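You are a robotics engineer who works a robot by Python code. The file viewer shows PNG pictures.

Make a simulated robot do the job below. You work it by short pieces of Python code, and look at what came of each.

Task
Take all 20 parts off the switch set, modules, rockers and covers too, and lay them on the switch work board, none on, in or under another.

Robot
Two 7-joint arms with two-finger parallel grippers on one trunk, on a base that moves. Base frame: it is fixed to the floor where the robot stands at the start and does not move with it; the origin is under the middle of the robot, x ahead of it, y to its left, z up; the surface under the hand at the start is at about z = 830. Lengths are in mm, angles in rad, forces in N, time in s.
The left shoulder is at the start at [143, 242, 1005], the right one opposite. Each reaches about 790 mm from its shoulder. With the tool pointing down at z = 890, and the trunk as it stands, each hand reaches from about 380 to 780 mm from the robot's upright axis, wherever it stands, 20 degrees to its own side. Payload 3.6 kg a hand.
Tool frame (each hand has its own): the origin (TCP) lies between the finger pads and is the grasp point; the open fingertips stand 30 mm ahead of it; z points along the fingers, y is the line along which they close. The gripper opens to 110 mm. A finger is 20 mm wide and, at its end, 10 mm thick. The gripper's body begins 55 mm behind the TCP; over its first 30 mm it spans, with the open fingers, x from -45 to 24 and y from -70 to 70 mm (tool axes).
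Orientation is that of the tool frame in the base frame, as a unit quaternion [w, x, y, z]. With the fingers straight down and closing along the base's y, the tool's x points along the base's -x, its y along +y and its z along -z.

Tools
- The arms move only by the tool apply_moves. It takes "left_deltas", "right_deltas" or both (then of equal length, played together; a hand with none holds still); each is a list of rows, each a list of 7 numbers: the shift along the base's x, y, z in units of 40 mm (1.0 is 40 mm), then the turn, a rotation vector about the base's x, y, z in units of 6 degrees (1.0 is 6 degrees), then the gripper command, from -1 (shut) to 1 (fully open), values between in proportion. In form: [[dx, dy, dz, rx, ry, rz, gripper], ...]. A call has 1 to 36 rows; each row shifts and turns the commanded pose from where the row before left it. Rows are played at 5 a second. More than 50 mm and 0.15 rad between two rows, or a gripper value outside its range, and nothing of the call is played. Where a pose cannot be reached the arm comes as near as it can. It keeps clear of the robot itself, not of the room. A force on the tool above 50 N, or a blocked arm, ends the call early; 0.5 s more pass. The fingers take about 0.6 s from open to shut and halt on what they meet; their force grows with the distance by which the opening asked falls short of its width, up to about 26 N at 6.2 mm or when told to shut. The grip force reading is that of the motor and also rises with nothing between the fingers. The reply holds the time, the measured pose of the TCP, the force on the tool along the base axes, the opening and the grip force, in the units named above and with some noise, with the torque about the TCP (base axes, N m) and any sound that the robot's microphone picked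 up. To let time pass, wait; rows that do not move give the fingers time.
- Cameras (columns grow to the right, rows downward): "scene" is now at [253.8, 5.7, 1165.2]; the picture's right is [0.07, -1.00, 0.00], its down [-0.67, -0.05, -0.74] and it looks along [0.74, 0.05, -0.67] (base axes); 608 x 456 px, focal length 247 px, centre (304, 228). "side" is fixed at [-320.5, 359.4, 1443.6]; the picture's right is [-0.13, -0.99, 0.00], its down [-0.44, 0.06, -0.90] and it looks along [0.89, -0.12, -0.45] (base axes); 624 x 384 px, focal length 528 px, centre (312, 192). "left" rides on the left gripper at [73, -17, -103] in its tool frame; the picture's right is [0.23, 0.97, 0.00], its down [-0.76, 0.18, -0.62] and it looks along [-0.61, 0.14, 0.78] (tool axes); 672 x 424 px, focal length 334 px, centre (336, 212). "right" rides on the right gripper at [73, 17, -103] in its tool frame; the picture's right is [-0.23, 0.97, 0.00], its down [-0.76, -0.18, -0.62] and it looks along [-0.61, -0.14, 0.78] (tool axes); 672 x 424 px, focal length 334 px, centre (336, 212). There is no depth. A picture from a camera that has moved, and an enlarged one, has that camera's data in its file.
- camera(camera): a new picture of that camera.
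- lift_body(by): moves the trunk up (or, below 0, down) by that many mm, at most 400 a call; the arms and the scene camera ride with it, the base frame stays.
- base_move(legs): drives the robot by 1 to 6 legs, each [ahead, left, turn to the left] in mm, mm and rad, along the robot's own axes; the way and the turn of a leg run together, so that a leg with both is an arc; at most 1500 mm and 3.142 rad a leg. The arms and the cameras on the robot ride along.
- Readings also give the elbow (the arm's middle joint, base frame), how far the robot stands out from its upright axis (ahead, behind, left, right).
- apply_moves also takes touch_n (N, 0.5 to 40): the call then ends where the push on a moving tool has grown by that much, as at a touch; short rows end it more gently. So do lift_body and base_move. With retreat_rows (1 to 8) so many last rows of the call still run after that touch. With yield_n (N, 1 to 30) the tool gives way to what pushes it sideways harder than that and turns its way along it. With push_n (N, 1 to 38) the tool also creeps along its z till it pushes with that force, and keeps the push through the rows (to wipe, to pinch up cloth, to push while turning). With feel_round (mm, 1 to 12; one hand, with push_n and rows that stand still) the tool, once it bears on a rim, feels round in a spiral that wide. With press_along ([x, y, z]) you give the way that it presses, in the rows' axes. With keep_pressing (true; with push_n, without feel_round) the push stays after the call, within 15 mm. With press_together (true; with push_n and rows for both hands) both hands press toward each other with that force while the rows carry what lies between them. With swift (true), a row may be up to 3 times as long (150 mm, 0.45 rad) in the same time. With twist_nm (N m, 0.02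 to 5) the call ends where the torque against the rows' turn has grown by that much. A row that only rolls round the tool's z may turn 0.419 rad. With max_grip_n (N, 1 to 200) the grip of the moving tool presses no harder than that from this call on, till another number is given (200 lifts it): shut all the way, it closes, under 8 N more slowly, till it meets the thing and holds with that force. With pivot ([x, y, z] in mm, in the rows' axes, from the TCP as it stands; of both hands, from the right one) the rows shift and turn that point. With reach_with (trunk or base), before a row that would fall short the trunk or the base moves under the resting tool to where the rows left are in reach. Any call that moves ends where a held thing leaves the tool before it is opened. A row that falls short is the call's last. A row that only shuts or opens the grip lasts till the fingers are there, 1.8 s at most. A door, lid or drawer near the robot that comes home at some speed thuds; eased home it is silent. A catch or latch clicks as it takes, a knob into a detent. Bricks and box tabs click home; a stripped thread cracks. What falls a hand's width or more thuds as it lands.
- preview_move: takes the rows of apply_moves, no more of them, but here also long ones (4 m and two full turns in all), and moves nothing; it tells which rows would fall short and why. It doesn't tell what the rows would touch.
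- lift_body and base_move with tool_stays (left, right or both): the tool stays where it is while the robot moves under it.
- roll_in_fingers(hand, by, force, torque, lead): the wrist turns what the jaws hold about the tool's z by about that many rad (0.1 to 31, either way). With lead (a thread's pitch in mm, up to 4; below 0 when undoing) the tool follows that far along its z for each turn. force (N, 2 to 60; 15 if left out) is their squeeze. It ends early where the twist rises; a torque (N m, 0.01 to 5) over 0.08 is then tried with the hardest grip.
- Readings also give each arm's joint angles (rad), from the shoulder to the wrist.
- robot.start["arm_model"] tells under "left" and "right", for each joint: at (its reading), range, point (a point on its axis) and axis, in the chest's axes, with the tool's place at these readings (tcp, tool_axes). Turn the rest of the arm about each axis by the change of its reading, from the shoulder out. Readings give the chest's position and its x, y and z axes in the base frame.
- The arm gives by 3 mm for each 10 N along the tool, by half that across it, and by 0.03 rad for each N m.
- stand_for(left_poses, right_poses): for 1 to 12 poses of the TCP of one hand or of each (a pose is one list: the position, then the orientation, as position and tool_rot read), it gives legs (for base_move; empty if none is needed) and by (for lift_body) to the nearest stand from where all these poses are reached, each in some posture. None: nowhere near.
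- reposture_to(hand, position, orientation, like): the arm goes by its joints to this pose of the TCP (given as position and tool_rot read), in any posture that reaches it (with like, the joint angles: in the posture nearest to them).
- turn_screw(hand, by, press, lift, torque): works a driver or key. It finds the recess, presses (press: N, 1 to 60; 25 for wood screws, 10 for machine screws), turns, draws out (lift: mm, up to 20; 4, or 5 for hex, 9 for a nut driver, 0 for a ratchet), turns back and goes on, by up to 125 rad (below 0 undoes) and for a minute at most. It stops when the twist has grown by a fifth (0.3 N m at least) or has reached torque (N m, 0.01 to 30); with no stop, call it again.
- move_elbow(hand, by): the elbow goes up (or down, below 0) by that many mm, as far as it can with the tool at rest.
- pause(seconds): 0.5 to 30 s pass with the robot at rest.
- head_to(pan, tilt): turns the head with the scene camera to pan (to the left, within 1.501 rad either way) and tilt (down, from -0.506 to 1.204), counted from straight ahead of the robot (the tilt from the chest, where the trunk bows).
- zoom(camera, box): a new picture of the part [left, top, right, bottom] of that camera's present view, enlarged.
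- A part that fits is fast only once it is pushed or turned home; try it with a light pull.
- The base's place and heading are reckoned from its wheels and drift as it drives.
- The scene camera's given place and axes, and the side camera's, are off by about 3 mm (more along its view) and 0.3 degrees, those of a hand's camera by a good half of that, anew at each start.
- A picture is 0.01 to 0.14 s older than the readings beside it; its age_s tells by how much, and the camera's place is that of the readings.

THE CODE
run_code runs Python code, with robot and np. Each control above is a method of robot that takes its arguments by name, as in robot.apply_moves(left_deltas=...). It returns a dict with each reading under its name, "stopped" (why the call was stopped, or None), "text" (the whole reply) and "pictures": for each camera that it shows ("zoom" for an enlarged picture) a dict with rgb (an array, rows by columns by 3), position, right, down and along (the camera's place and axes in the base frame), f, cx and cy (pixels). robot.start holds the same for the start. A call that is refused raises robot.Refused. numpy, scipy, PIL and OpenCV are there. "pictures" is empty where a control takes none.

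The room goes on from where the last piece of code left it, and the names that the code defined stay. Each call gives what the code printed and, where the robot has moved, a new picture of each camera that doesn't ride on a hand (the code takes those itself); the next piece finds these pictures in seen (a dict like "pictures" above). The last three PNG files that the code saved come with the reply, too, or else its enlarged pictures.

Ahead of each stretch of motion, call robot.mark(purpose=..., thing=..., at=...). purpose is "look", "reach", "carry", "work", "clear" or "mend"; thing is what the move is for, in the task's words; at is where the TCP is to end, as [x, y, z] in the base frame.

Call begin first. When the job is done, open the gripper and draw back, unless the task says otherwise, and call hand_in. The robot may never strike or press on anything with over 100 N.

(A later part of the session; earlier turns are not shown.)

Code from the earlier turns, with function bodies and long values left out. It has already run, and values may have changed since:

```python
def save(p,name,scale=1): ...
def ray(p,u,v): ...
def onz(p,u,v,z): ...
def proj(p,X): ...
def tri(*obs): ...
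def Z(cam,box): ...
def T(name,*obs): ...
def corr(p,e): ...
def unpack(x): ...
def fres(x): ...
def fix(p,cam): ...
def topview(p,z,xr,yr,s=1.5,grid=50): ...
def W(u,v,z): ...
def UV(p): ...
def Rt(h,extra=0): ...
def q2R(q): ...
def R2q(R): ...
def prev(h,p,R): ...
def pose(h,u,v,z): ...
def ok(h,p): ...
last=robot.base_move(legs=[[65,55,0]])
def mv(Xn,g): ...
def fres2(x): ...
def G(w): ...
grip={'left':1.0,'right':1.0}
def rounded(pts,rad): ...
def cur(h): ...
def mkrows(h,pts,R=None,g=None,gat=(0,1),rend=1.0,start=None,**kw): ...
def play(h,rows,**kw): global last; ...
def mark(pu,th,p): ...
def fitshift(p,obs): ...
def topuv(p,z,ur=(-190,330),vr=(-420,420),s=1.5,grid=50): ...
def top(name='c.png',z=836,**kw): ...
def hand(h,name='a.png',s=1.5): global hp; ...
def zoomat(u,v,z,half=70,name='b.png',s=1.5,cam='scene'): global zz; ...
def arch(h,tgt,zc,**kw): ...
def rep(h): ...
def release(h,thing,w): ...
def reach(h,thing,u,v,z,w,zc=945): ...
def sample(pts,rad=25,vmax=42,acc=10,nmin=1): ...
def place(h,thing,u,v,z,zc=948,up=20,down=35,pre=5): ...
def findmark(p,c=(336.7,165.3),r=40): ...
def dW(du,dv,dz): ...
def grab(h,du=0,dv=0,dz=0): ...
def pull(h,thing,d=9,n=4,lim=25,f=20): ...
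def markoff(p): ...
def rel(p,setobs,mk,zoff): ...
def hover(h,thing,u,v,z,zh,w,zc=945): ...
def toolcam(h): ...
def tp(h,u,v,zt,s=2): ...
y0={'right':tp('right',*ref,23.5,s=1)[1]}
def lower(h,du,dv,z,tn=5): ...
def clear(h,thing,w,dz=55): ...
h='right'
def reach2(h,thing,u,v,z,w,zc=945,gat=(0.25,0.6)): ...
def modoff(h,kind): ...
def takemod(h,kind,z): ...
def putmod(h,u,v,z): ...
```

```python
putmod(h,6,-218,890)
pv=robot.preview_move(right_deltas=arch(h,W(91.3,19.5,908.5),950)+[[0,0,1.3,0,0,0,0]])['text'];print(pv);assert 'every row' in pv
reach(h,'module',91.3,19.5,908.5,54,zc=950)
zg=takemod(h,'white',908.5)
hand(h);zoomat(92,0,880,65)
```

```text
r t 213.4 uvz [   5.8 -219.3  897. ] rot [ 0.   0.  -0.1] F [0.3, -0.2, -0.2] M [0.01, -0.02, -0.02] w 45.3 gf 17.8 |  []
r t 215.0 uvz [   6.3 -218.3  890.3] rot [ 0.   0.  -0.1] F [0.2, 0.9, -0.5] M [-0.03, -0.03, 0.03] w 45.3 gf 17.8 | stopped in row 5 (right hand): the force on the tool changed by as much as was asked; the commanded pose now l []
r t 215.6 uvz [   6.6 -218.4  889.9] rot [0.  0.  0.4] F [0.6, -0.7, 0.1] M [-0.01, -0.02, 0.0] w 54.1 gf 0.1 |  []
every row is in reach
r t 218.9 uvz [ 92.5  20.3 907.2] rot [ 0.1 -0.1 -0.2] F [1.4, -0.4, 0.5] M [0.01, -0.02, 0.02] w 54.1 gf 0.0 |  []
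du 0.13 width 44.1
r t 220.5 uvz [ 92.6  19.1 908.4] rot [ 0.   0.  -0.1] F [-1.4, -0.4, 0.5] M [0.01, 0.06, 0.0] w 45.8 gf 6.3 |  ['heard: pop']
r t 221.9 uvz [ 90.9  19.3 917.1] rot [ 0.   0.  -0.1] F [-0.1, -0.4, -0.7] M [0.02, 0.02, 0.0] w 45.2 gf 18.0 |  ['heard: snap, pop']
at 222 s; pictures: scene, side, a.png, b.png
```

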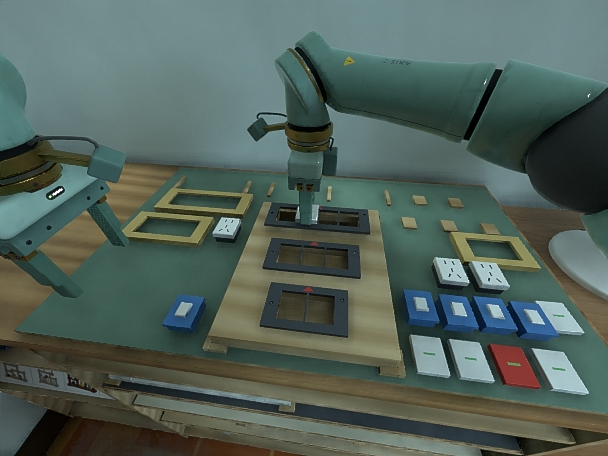

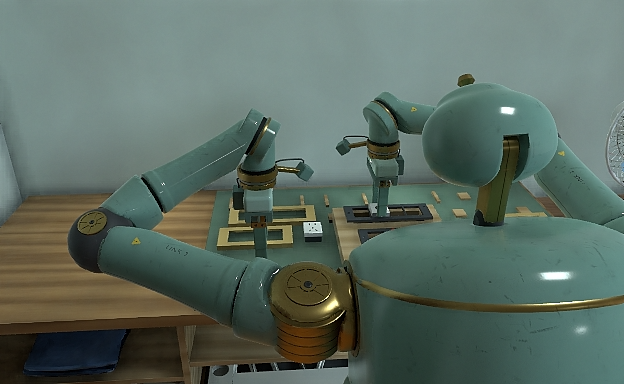

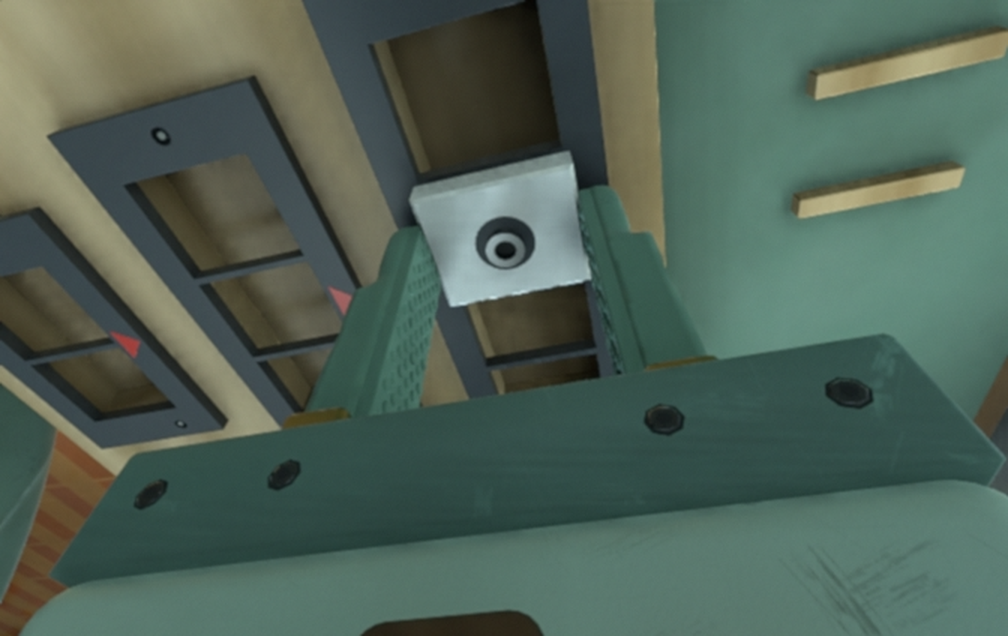

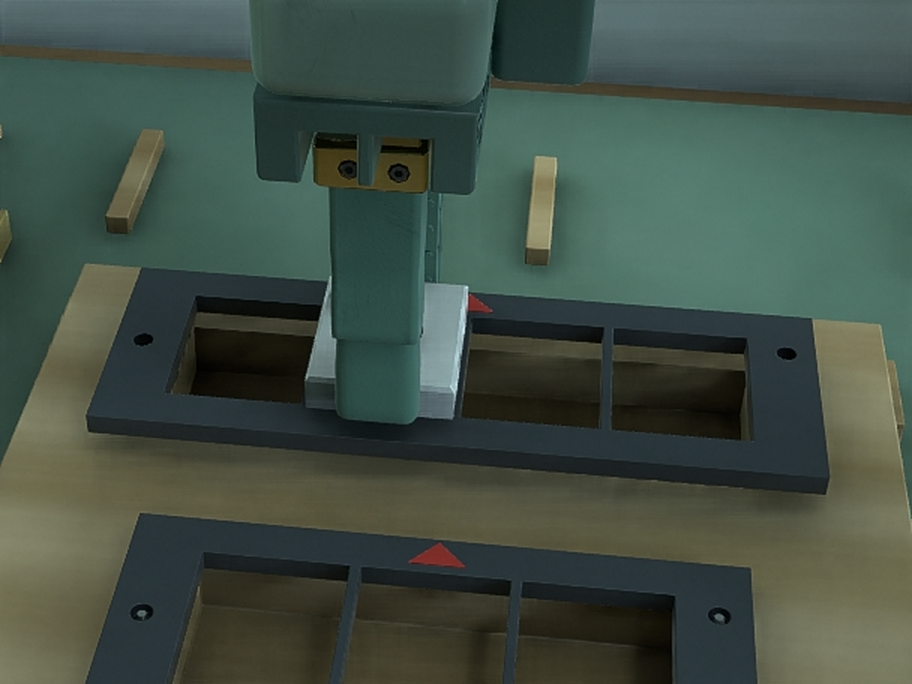

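```python
mark('mend','frame',W(91.3,19.5,908))
play(h,[[0,0,-2.5/40,0,0,0,-1]]*2+[[0,0,-1.5/40,0,0,0,-1]]*6,touch_n=16,max_grip_n=26)
zoomat(92,0,880,65)
```

```text
r t 223.7 uvz [ 91.7  19.9 907.7] rot [-0.  -0.2 -0.1] F [-1.1, -0.8, 11.3] M [-0.01, 0.0, 0.05] w 44.9 gf 25.4 |  ['heard: snap']
at 224 s; pictures: scene, side, b.png
```

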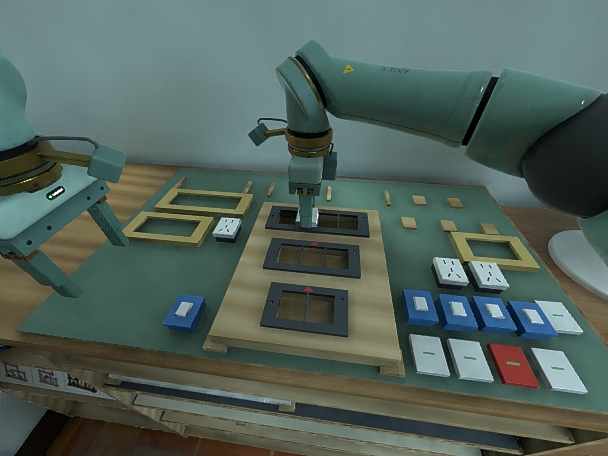

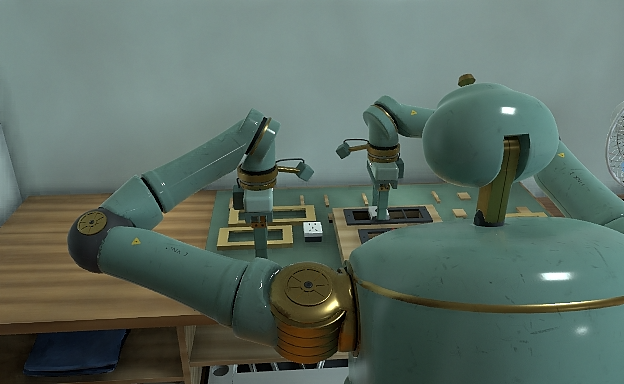

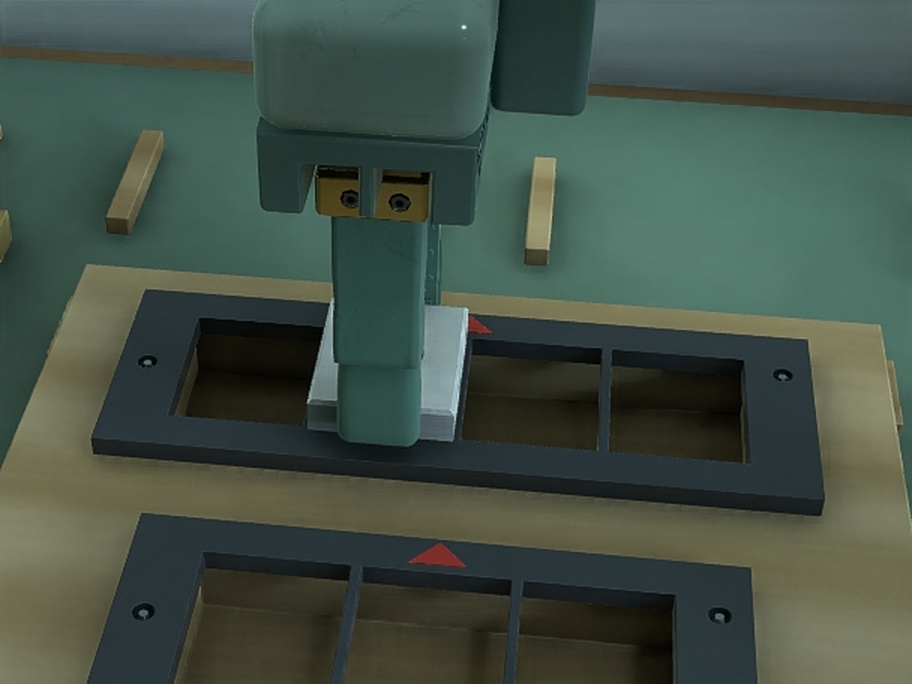

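```python
pull(h,'module',d=12,n=7,f=26)
hand(h);zoomat(92,0,880,65)
```

```text
r t 226.0 uvz [ 92.2  17.9 915.4] rot [-0.1  0.1 -0.1] F [-0.3, -0.1, -0.2] M [0.03, 0.0, 0.03] w 44.9 gf 25.2 |  ['heard: pop']
at 226 s; pictures: scene, side, a.png, b.png
```

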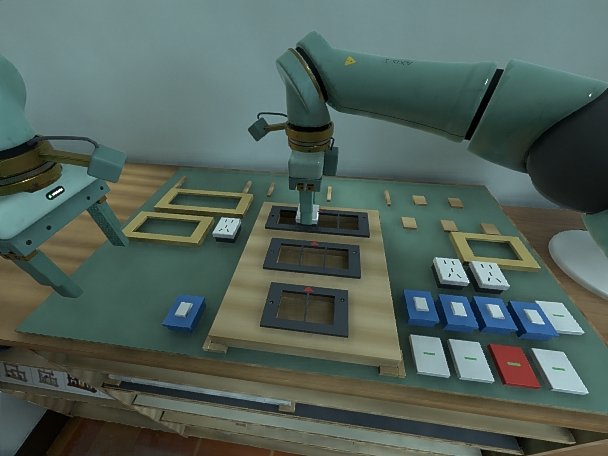

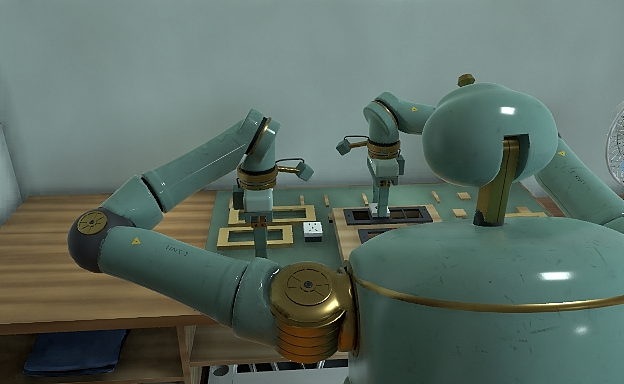

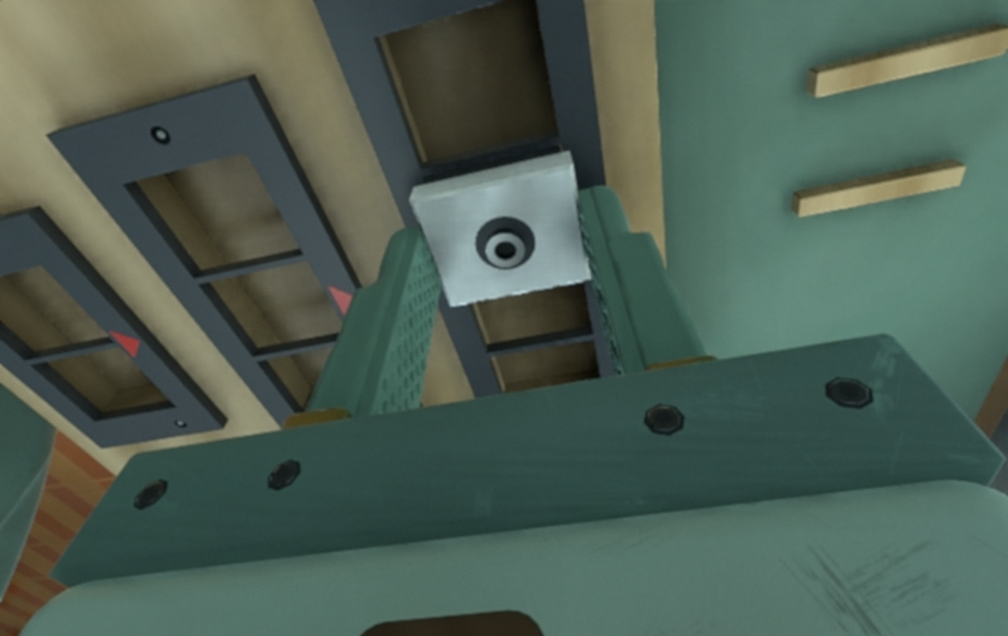

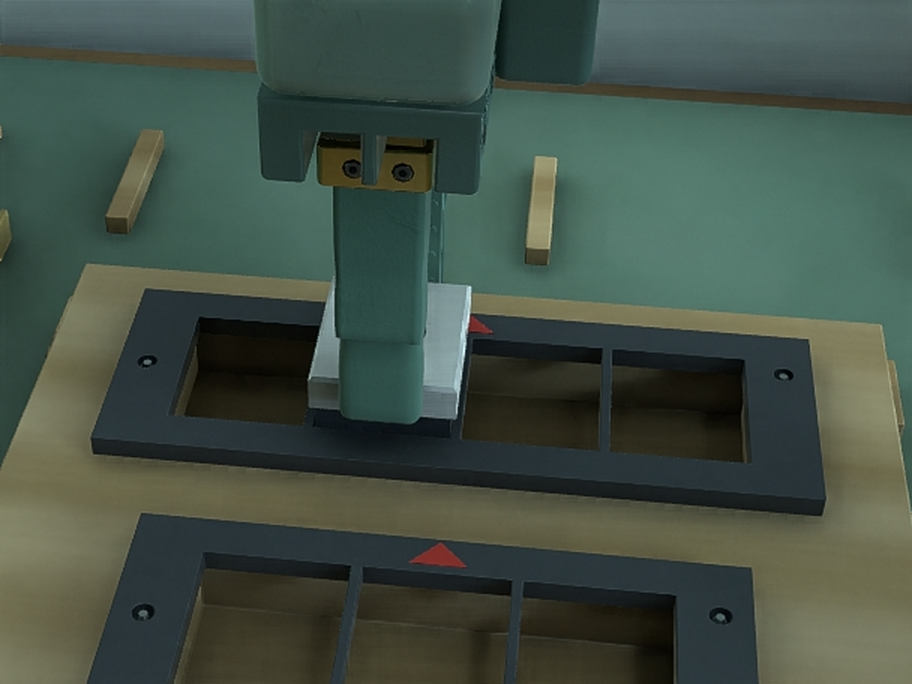

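```python
putmod(h,9,-336,890)
reach(h,'frame',-92.2,6,902,75,zc=946)
hand(h,s=2);zoomat(-92,0,875,65);top()
```

```text
r t 229.6 uvz [   8.7 -334.4  896.5] rot [ 0.1 -0.4 -0. ] F [-0.3, 0.8, -0.8] M [0.0, -0.06, 0.01] w 44.9 gf 25.4 |  []
r t 231.1 uvz [   8.3 -335.1  890.6] rot [ 0.1 -0.4 -0. ] F [-0.3, -0.5, -1.2] M [0.03, -0.03, 0.0] w 44.9 gf 25.9 | stopped in row 5 (right hand): the force on the tool changed by as much as was asked; the commanded pose now l []
r t 231.8 uvz [   8.6 -335.2  890.2] rot [-0.  -0.3 -0.2] F [0.2, -0.4, -0.4] M [0.03, 0.01, -0.02] w 53.9 gf 0.1 |  []
r t 235.4 uvz [-92.6   6.  901.8] rot [ 0.2 -0.2 -0.3] F [0.6, 0.5, 1.4] M [-0.02, -0.02, 0.02] w 74.5 gf 0.0 |  []
at 235 s; pictures: scene, side, a.png, b.png, c.png
```

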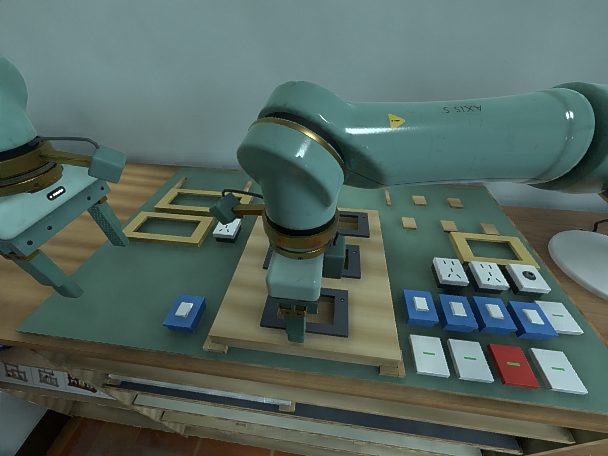

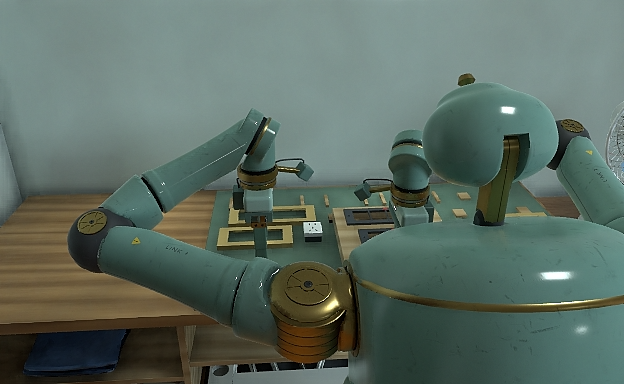

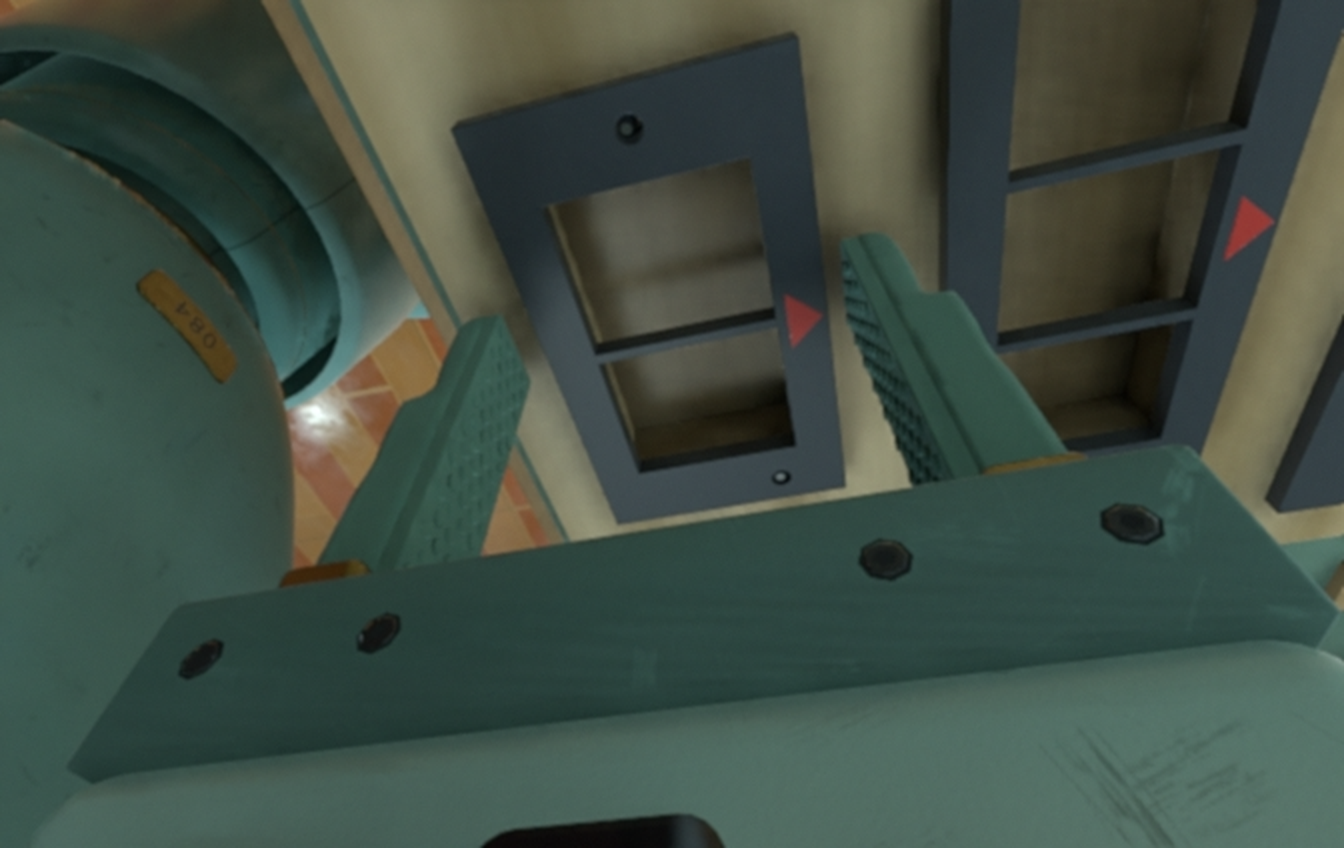

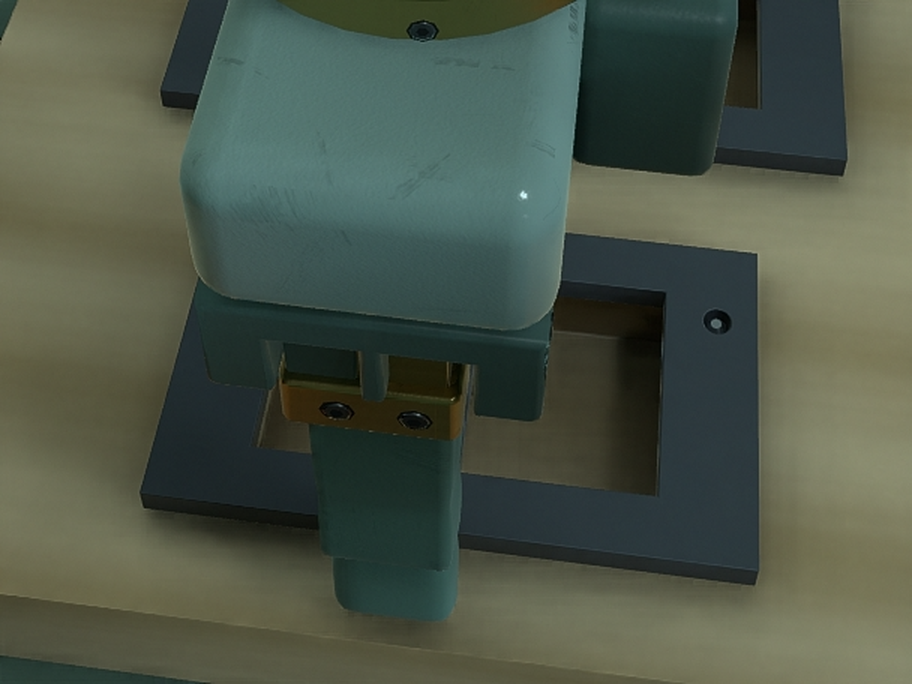

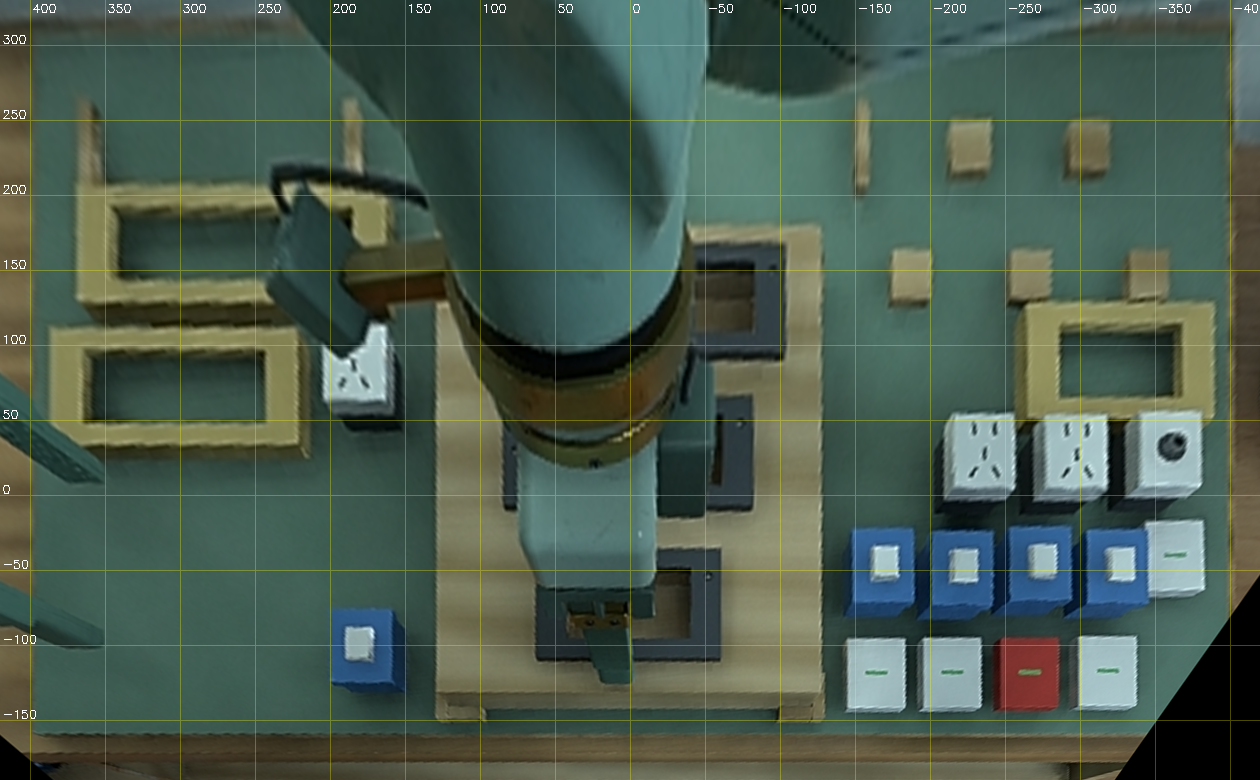

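```python
c=np.array([tp(h,*uv,27.5) for uv in [(451,131),(799,40),(846,486),(618,525)]]);du=c[:,1].mean()-y0[h];print(c,du)
play(h,[[*dW(du*.7,0,-1.6),0,0,0,grip[h]],[*dW(0,0,-1),0,0,0,grip[h]]],touch_n=3)
grab(h);assert 62<last[h+'_grip_width']<69
pull(h,'frame',d=11,n=5,f=26)
hand(h);zoomat(-92,0,875,110)
```

```text
[[ 48.65 -30.59  27.5 ]
 [ 48.82  33.71  27.5 ]
 [-59.38  34.26  27.5 ]
 [-60.11 -29.68  27.5 ]] 1.278679179223289
r t 236.0 uvz [-92.1   6.3 900.4] rot [ 0.2 -0.2 -0.3] F [0.7, -1.0, -1.0] M [-0.02, 0.01, 0.04] w 74.5 gf 0.0 |  []
r t 237.2 uvz [-92.2   6.6 900.1] rot [0.1 0.1 0.3] F [-3.2, -0.5, 2.3] M [0.01, 0.0, -0.02] w 66.1 gf 7.3 |  []
r t 238.9 uvz [-90.9   6.3 911.1] rot [0.  0.2 0.3] F [-0.4, 0.0, -1.0] M [0.03, -0.03, 0.0] w 65.2 gf 25.6 |  ['heard: pop']
at 239 s; pictures: scene, side, a.png, b.png
```

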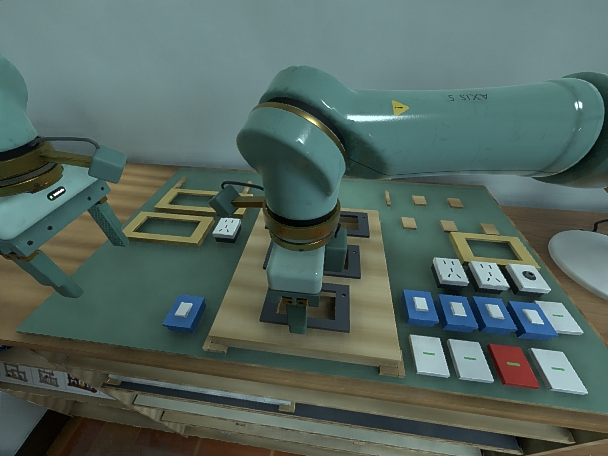

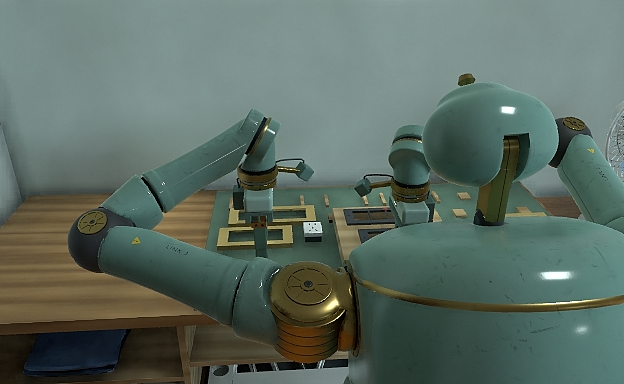

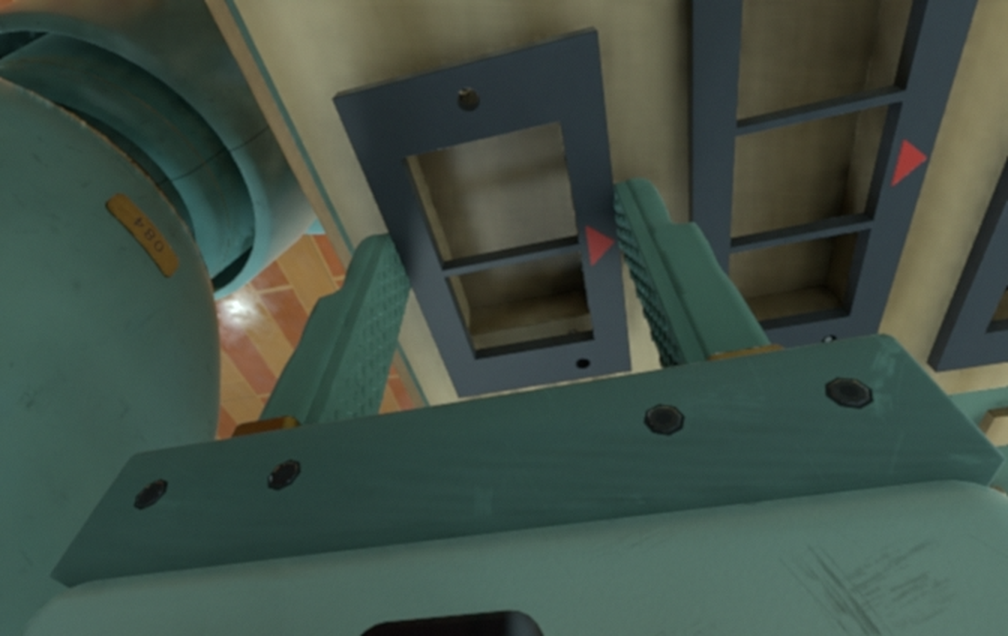

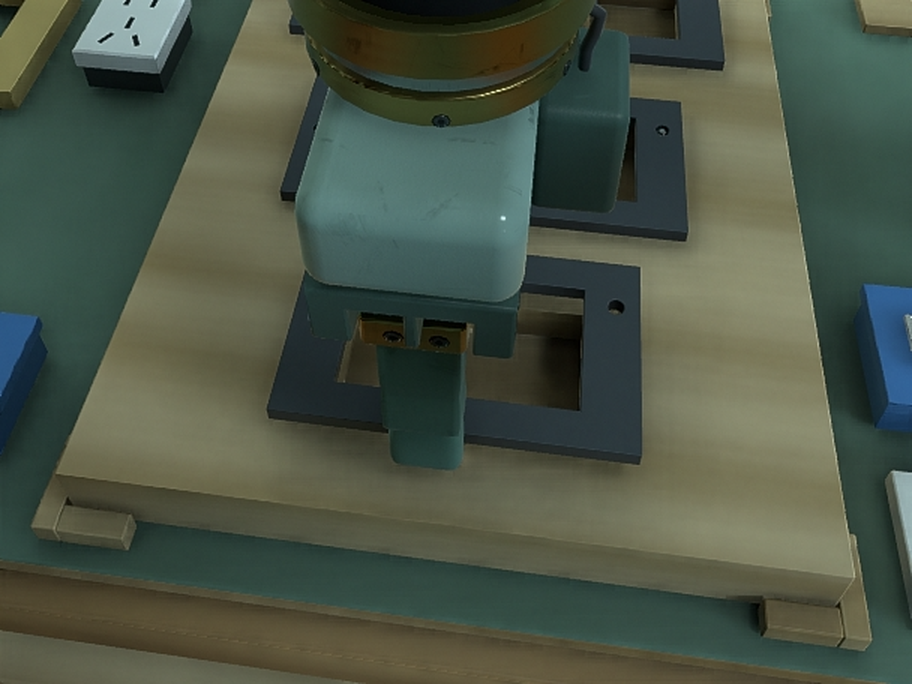

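```python
place(h,'frame',73.5,-181.5,871.5,zc=948,up=22,down=32,pre=9)
hand(h);zoomat(73,-187,845,70)
```

```text
r t 242.0 uvz [  73.8 -182.2  880.5] rot [-0.  -0.2 -0.1] F [-0.3, -0.2, 0.3] M [0.03, -0.02, 0.01] w 65.2 gf 24.8 |  []
r t 243.6 uvz [  73.2 -182.4  871.3] rot [ 0.1 -0.1 -0.1] F [0.5, -0.7, -0.3] M [0.02, 0.0, 0.02] w 65.2 gf 25.5 | stopped in row 6 (right hand): the force on the tool changed by as much as was asked; the commanded pose now l []
at 244 s; pictures: scene, side, a.png, b.png
```

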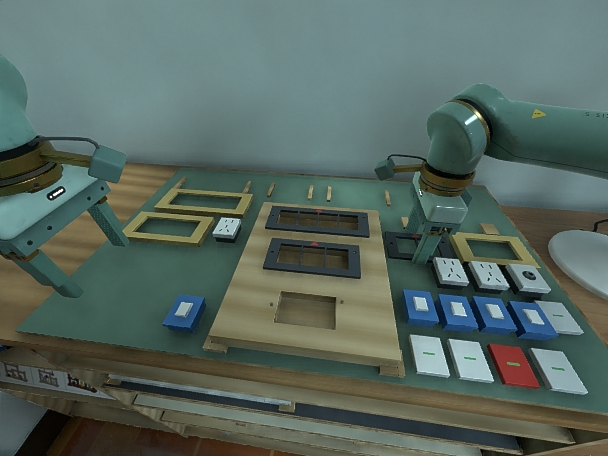

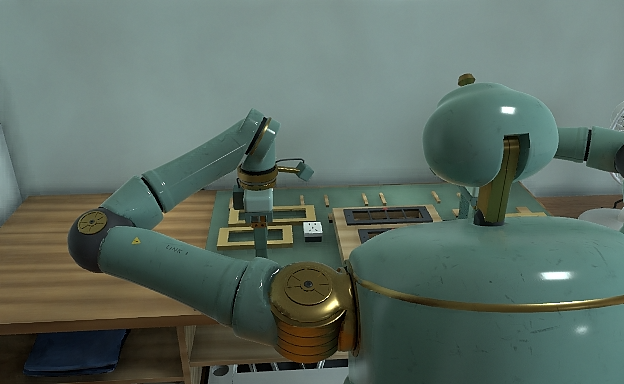

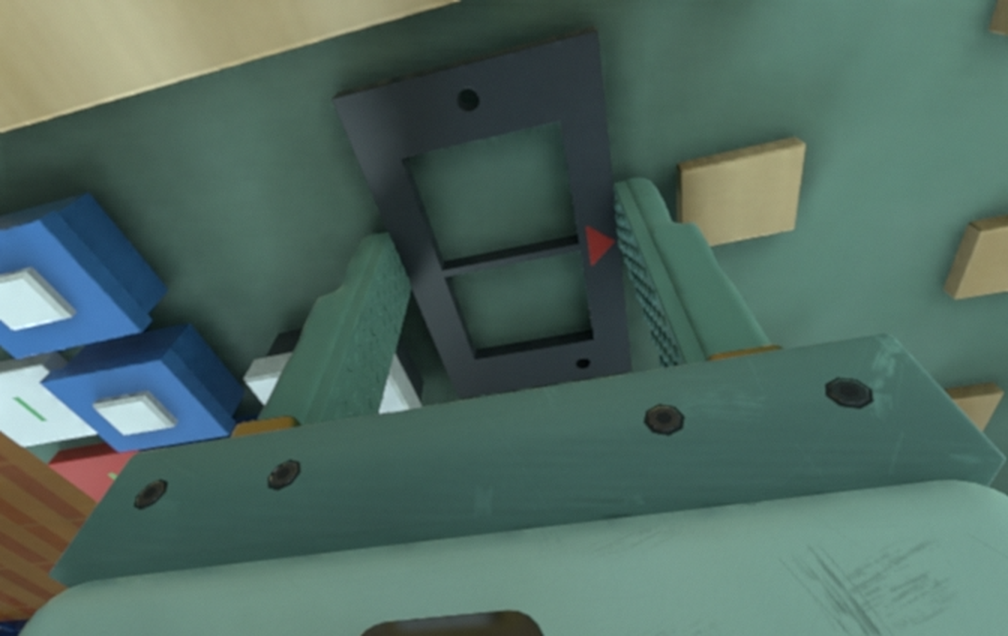

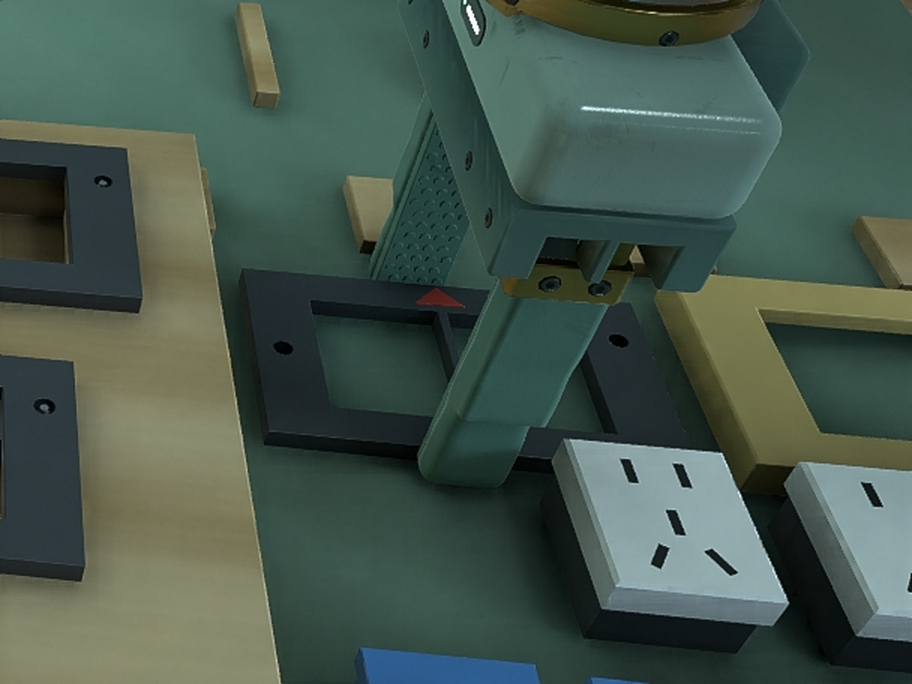

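```python
t=W(-40,-290,1010);mark('clear','frame',t);play(h,[[0,0,0,0,0,0,G(72)]]);p0=cur(h)[0]
play(h,mkrows(h,[[p0[0],p0[1],965],t],g=1.0,gat=(.3,.8),rad=[(50,60)]))
h='left'
reach2(h,'frame',91.5,0,901,75,zc=947)
hand(h,s=2);zoomat(92,0,875,65);top()
```

```text
r t 244.3 uvz [  73.9 -181.8  871.1] rot [-0.  -0.2 -0.2] F [-0.1, -0.3, 0.9] M [-0.02, -0.02, 0.01] w 72.2 gf 0.0 |  []
r t 246.9 uvz [ -42.5 -290.1 1009.6] rot [ 0.2 -0.1 -0.1] F [-0.7, 0.7, -0.1] M [0.02, -0.02, -0.01] w 110.1 gf 0.0 |  []
l t 250.5 uvz [ 91.9  -0.2 901.2] rot [ 0.2 -0.1 -0. ] F [-1.1, 1.0, 0.4] M [0.0, 0.0, -0.02] w 73.8 gf 0.0 |  []
at 251 s; pictures: scene, side, a.png, b.png, c.png
```

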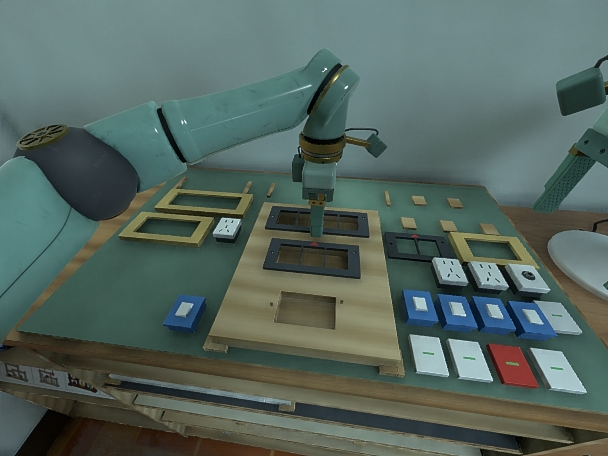

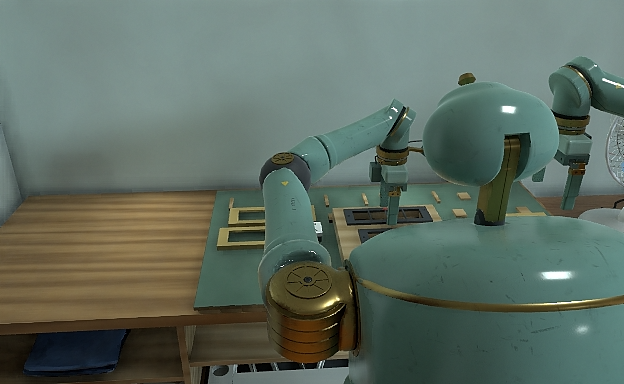

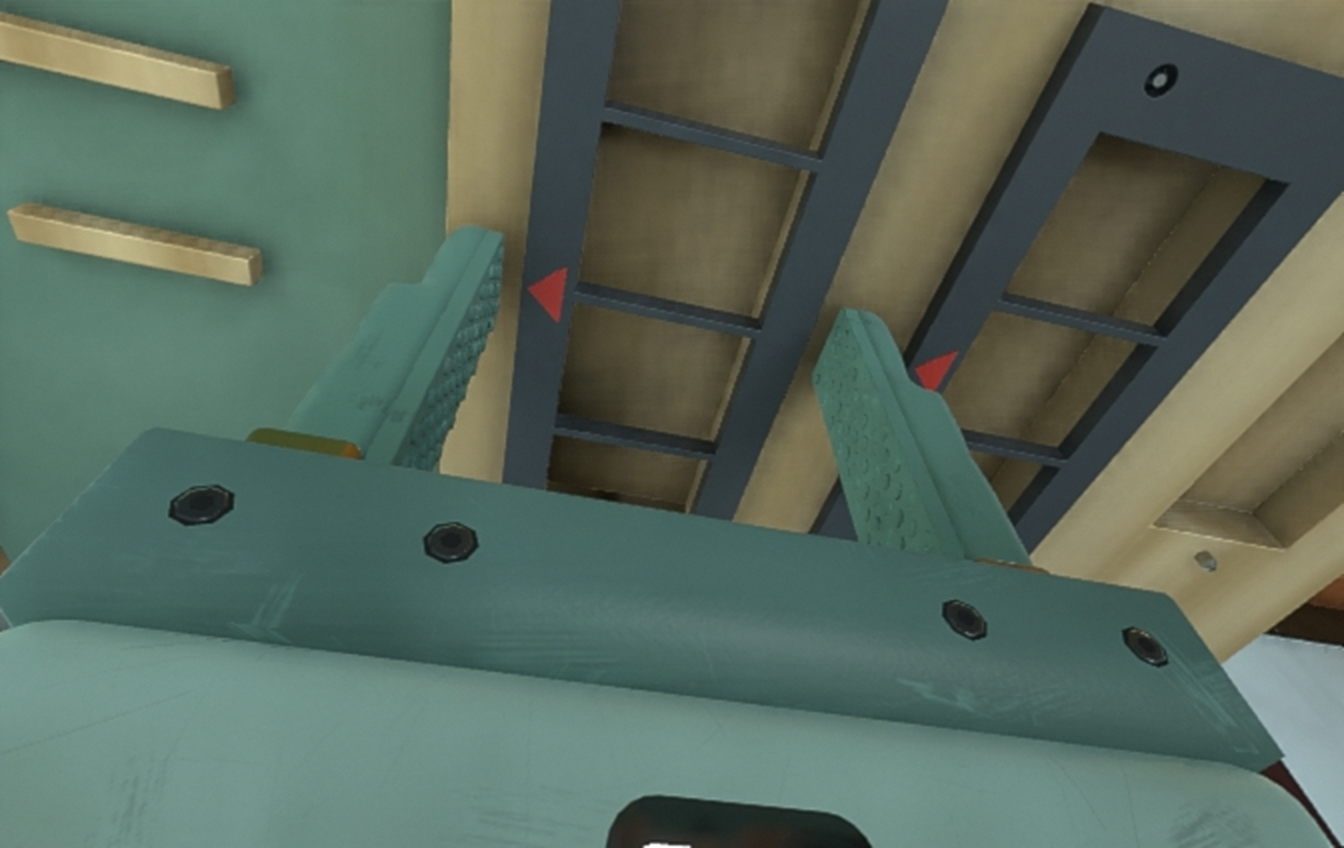

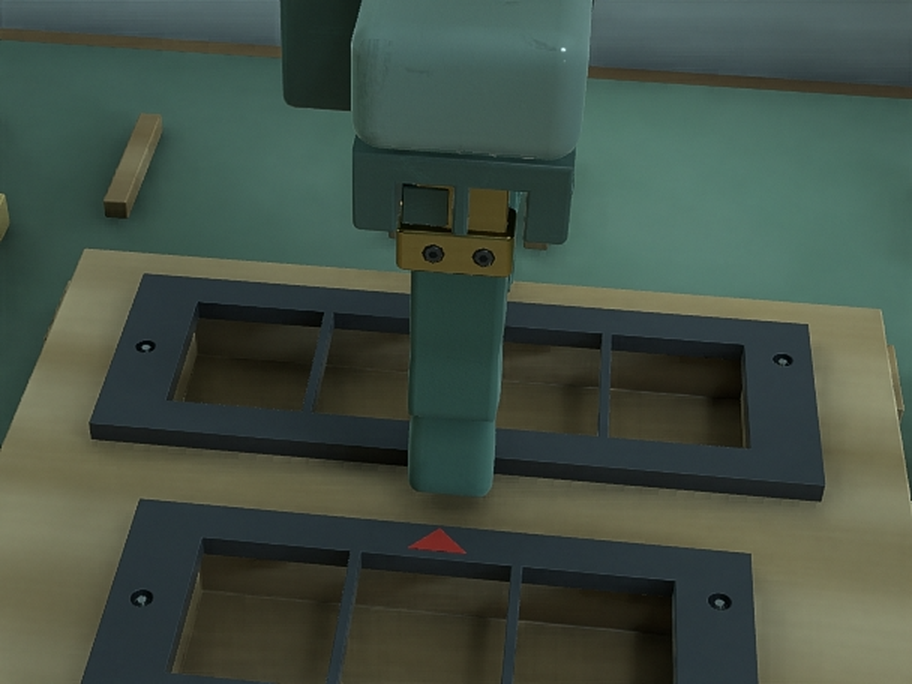

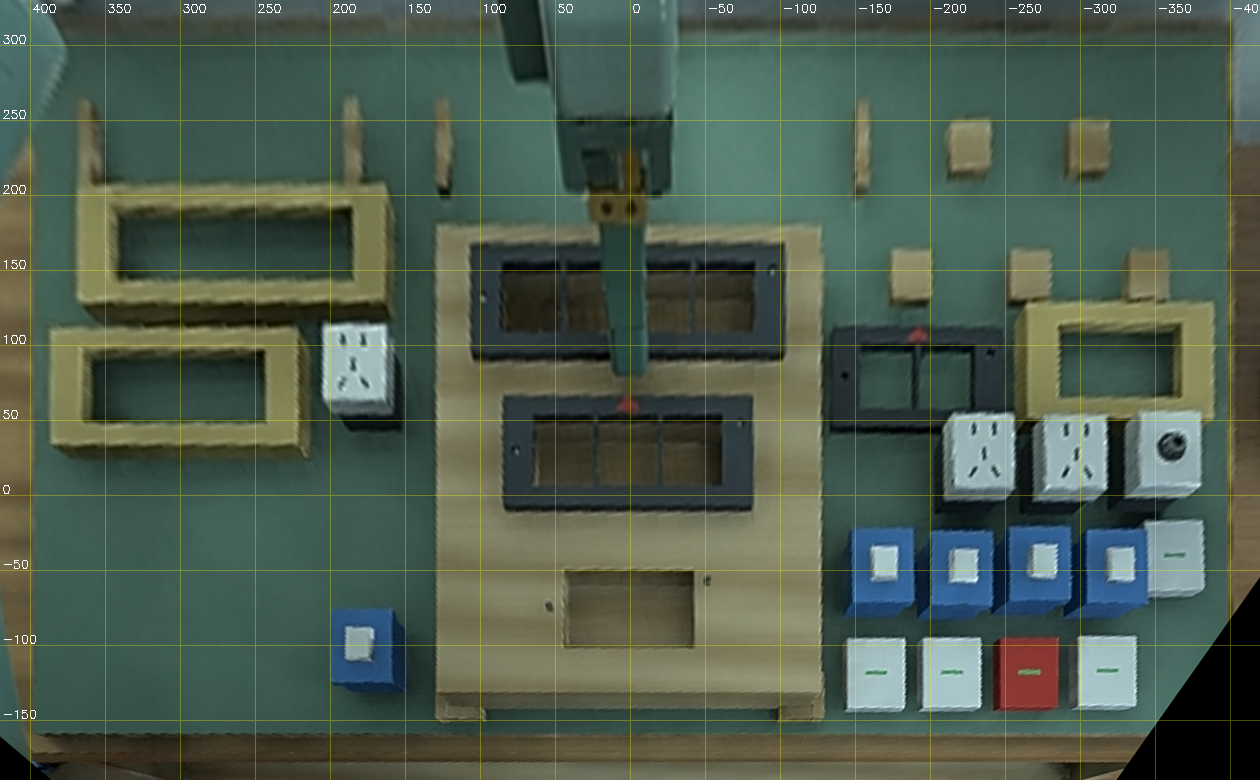

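```python
c=np.array([tp(h,*uv,27) for uv in [(550,10),(944,10),(733,516),(503,480)]]);du=-(c[:,1].mean()-y0[h]);print(c,du)
grab(h,du=du*.6,dz=-1.4);assert 62<last[h+'_grip_width']<69
pull(h,'frame',d=11,n=5,f=26)
hand(h);zoomat(92,0,875,80)
```

```text
[[ 53.49 -33.33  27.  ]
 [ 68.36  30.53  27.  ]
 [-55.65  30.4   27.  ]
 [-56.35 -33.05  27.  ]] 0.5137103336667366
l t 251.5 uvz [ 91.4  -1.1 900.5] rot [0.2 0.2 0.1] F [0.3, 0.2, 0.7] M [-0.08, -0.06, -0.02] w 65.5 gf 7.6 |  []
l t 253.0 uvz [ 93.   -0.7 911.1] rot [ 0.1 -0.1  0.1] F [0.3, -0.9, -0.5] M [-0.04, -0.01, -0.03] w 65.3 gf 25.2 |  ['heard: pop']
at 253 s; pictures: scene, side, a.png, b.png
```

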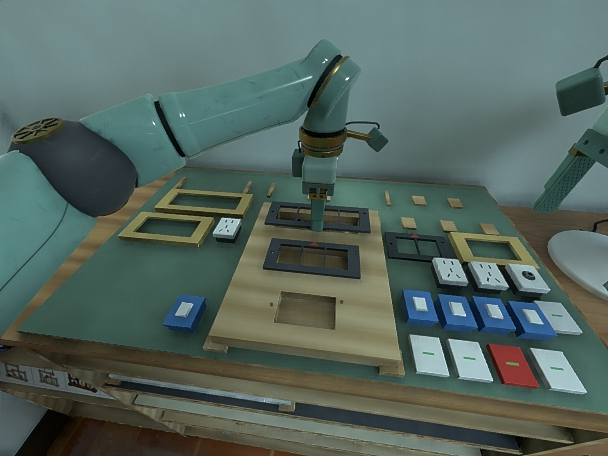

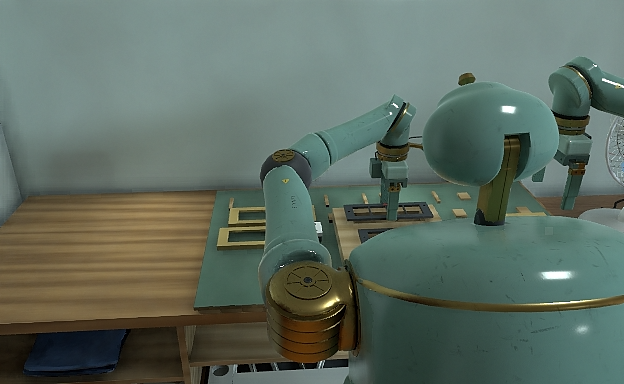

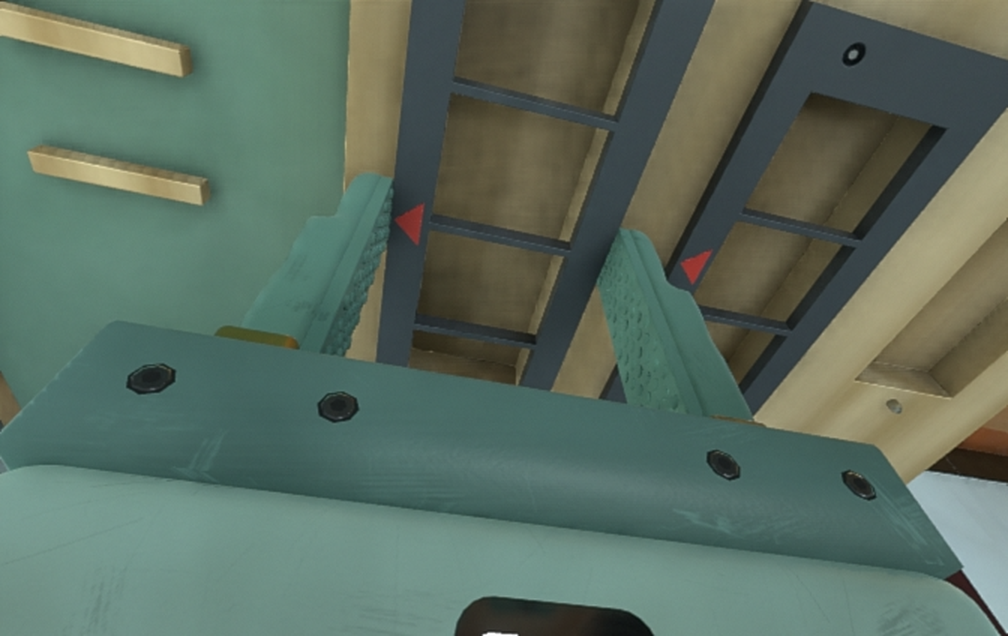

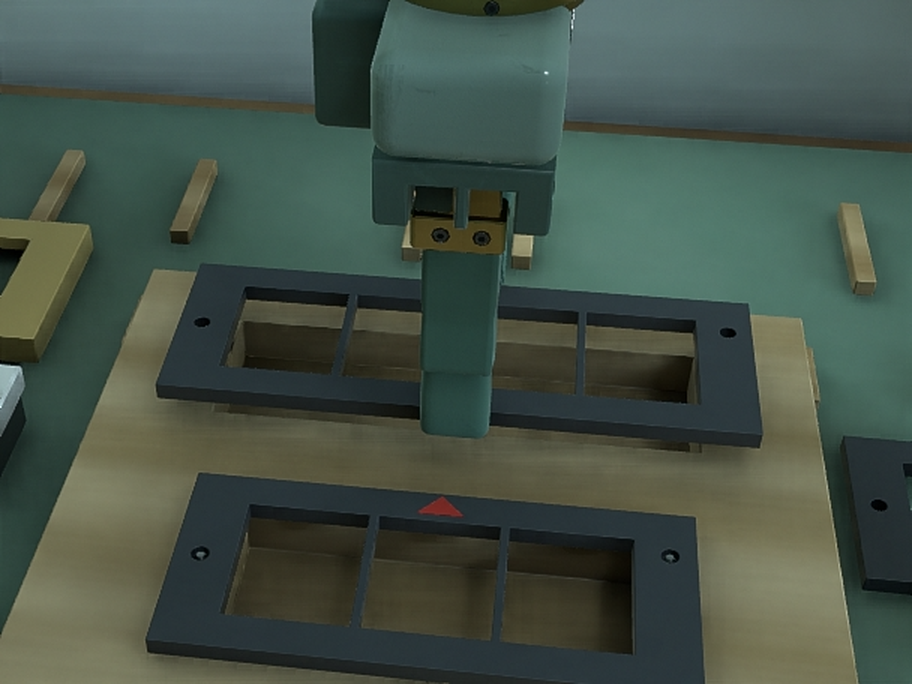

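```python
place(h,'frame',-30,262,872,zc=948,up=22,down=32,pre=6)
assert last['stopped'] and abs(cur(h)[0][2]-872)<3.5 and last[h+'_grip_width']>62
release(h,'frame',73)
reach(h,'frame',-0.2,0,900.5,73,zc=942)
hand(h,s=2);top()
```

```text
l t 256.2 uvz [-31.8 261.7 877.4] rot [ 0.2 -0.2  0.1] F [0.1, -0.1, -1.6] M [0.02, 0.01, -0.01] w 65.3 gf 25.7 |  []
l t 257.7 uvz [-32.1 261.6 871.5] rot [ 0.1 -0.1  0.1] F [0.4, -0.5, -0.6] M [0.02, -0.02, 0.03] w 65.3 gf 25.8 | stopped in row 5 (left hand): the force on the tool changed by as much as was asked; the commanded pose now li []
l t 258.5 uvz [-31.8 261.7 871.1] rot [ 0.1 -0.1  0.1] F [-0.2, -0.8, 0.5] M [0.01, -0.03, 0.02] w 73.5 gf 0.1 |  []
l t 261.9 uvz [ -0.6   1.6 901.1] rot [-0.2  0.2 -0.1] F [-0.2, 0.2, -0.2] M [0.0, 0.0, -0.02] w 73.5 gf 0.1 |  []
at 262 s; pictures: scene, side, a.png, c.png
```

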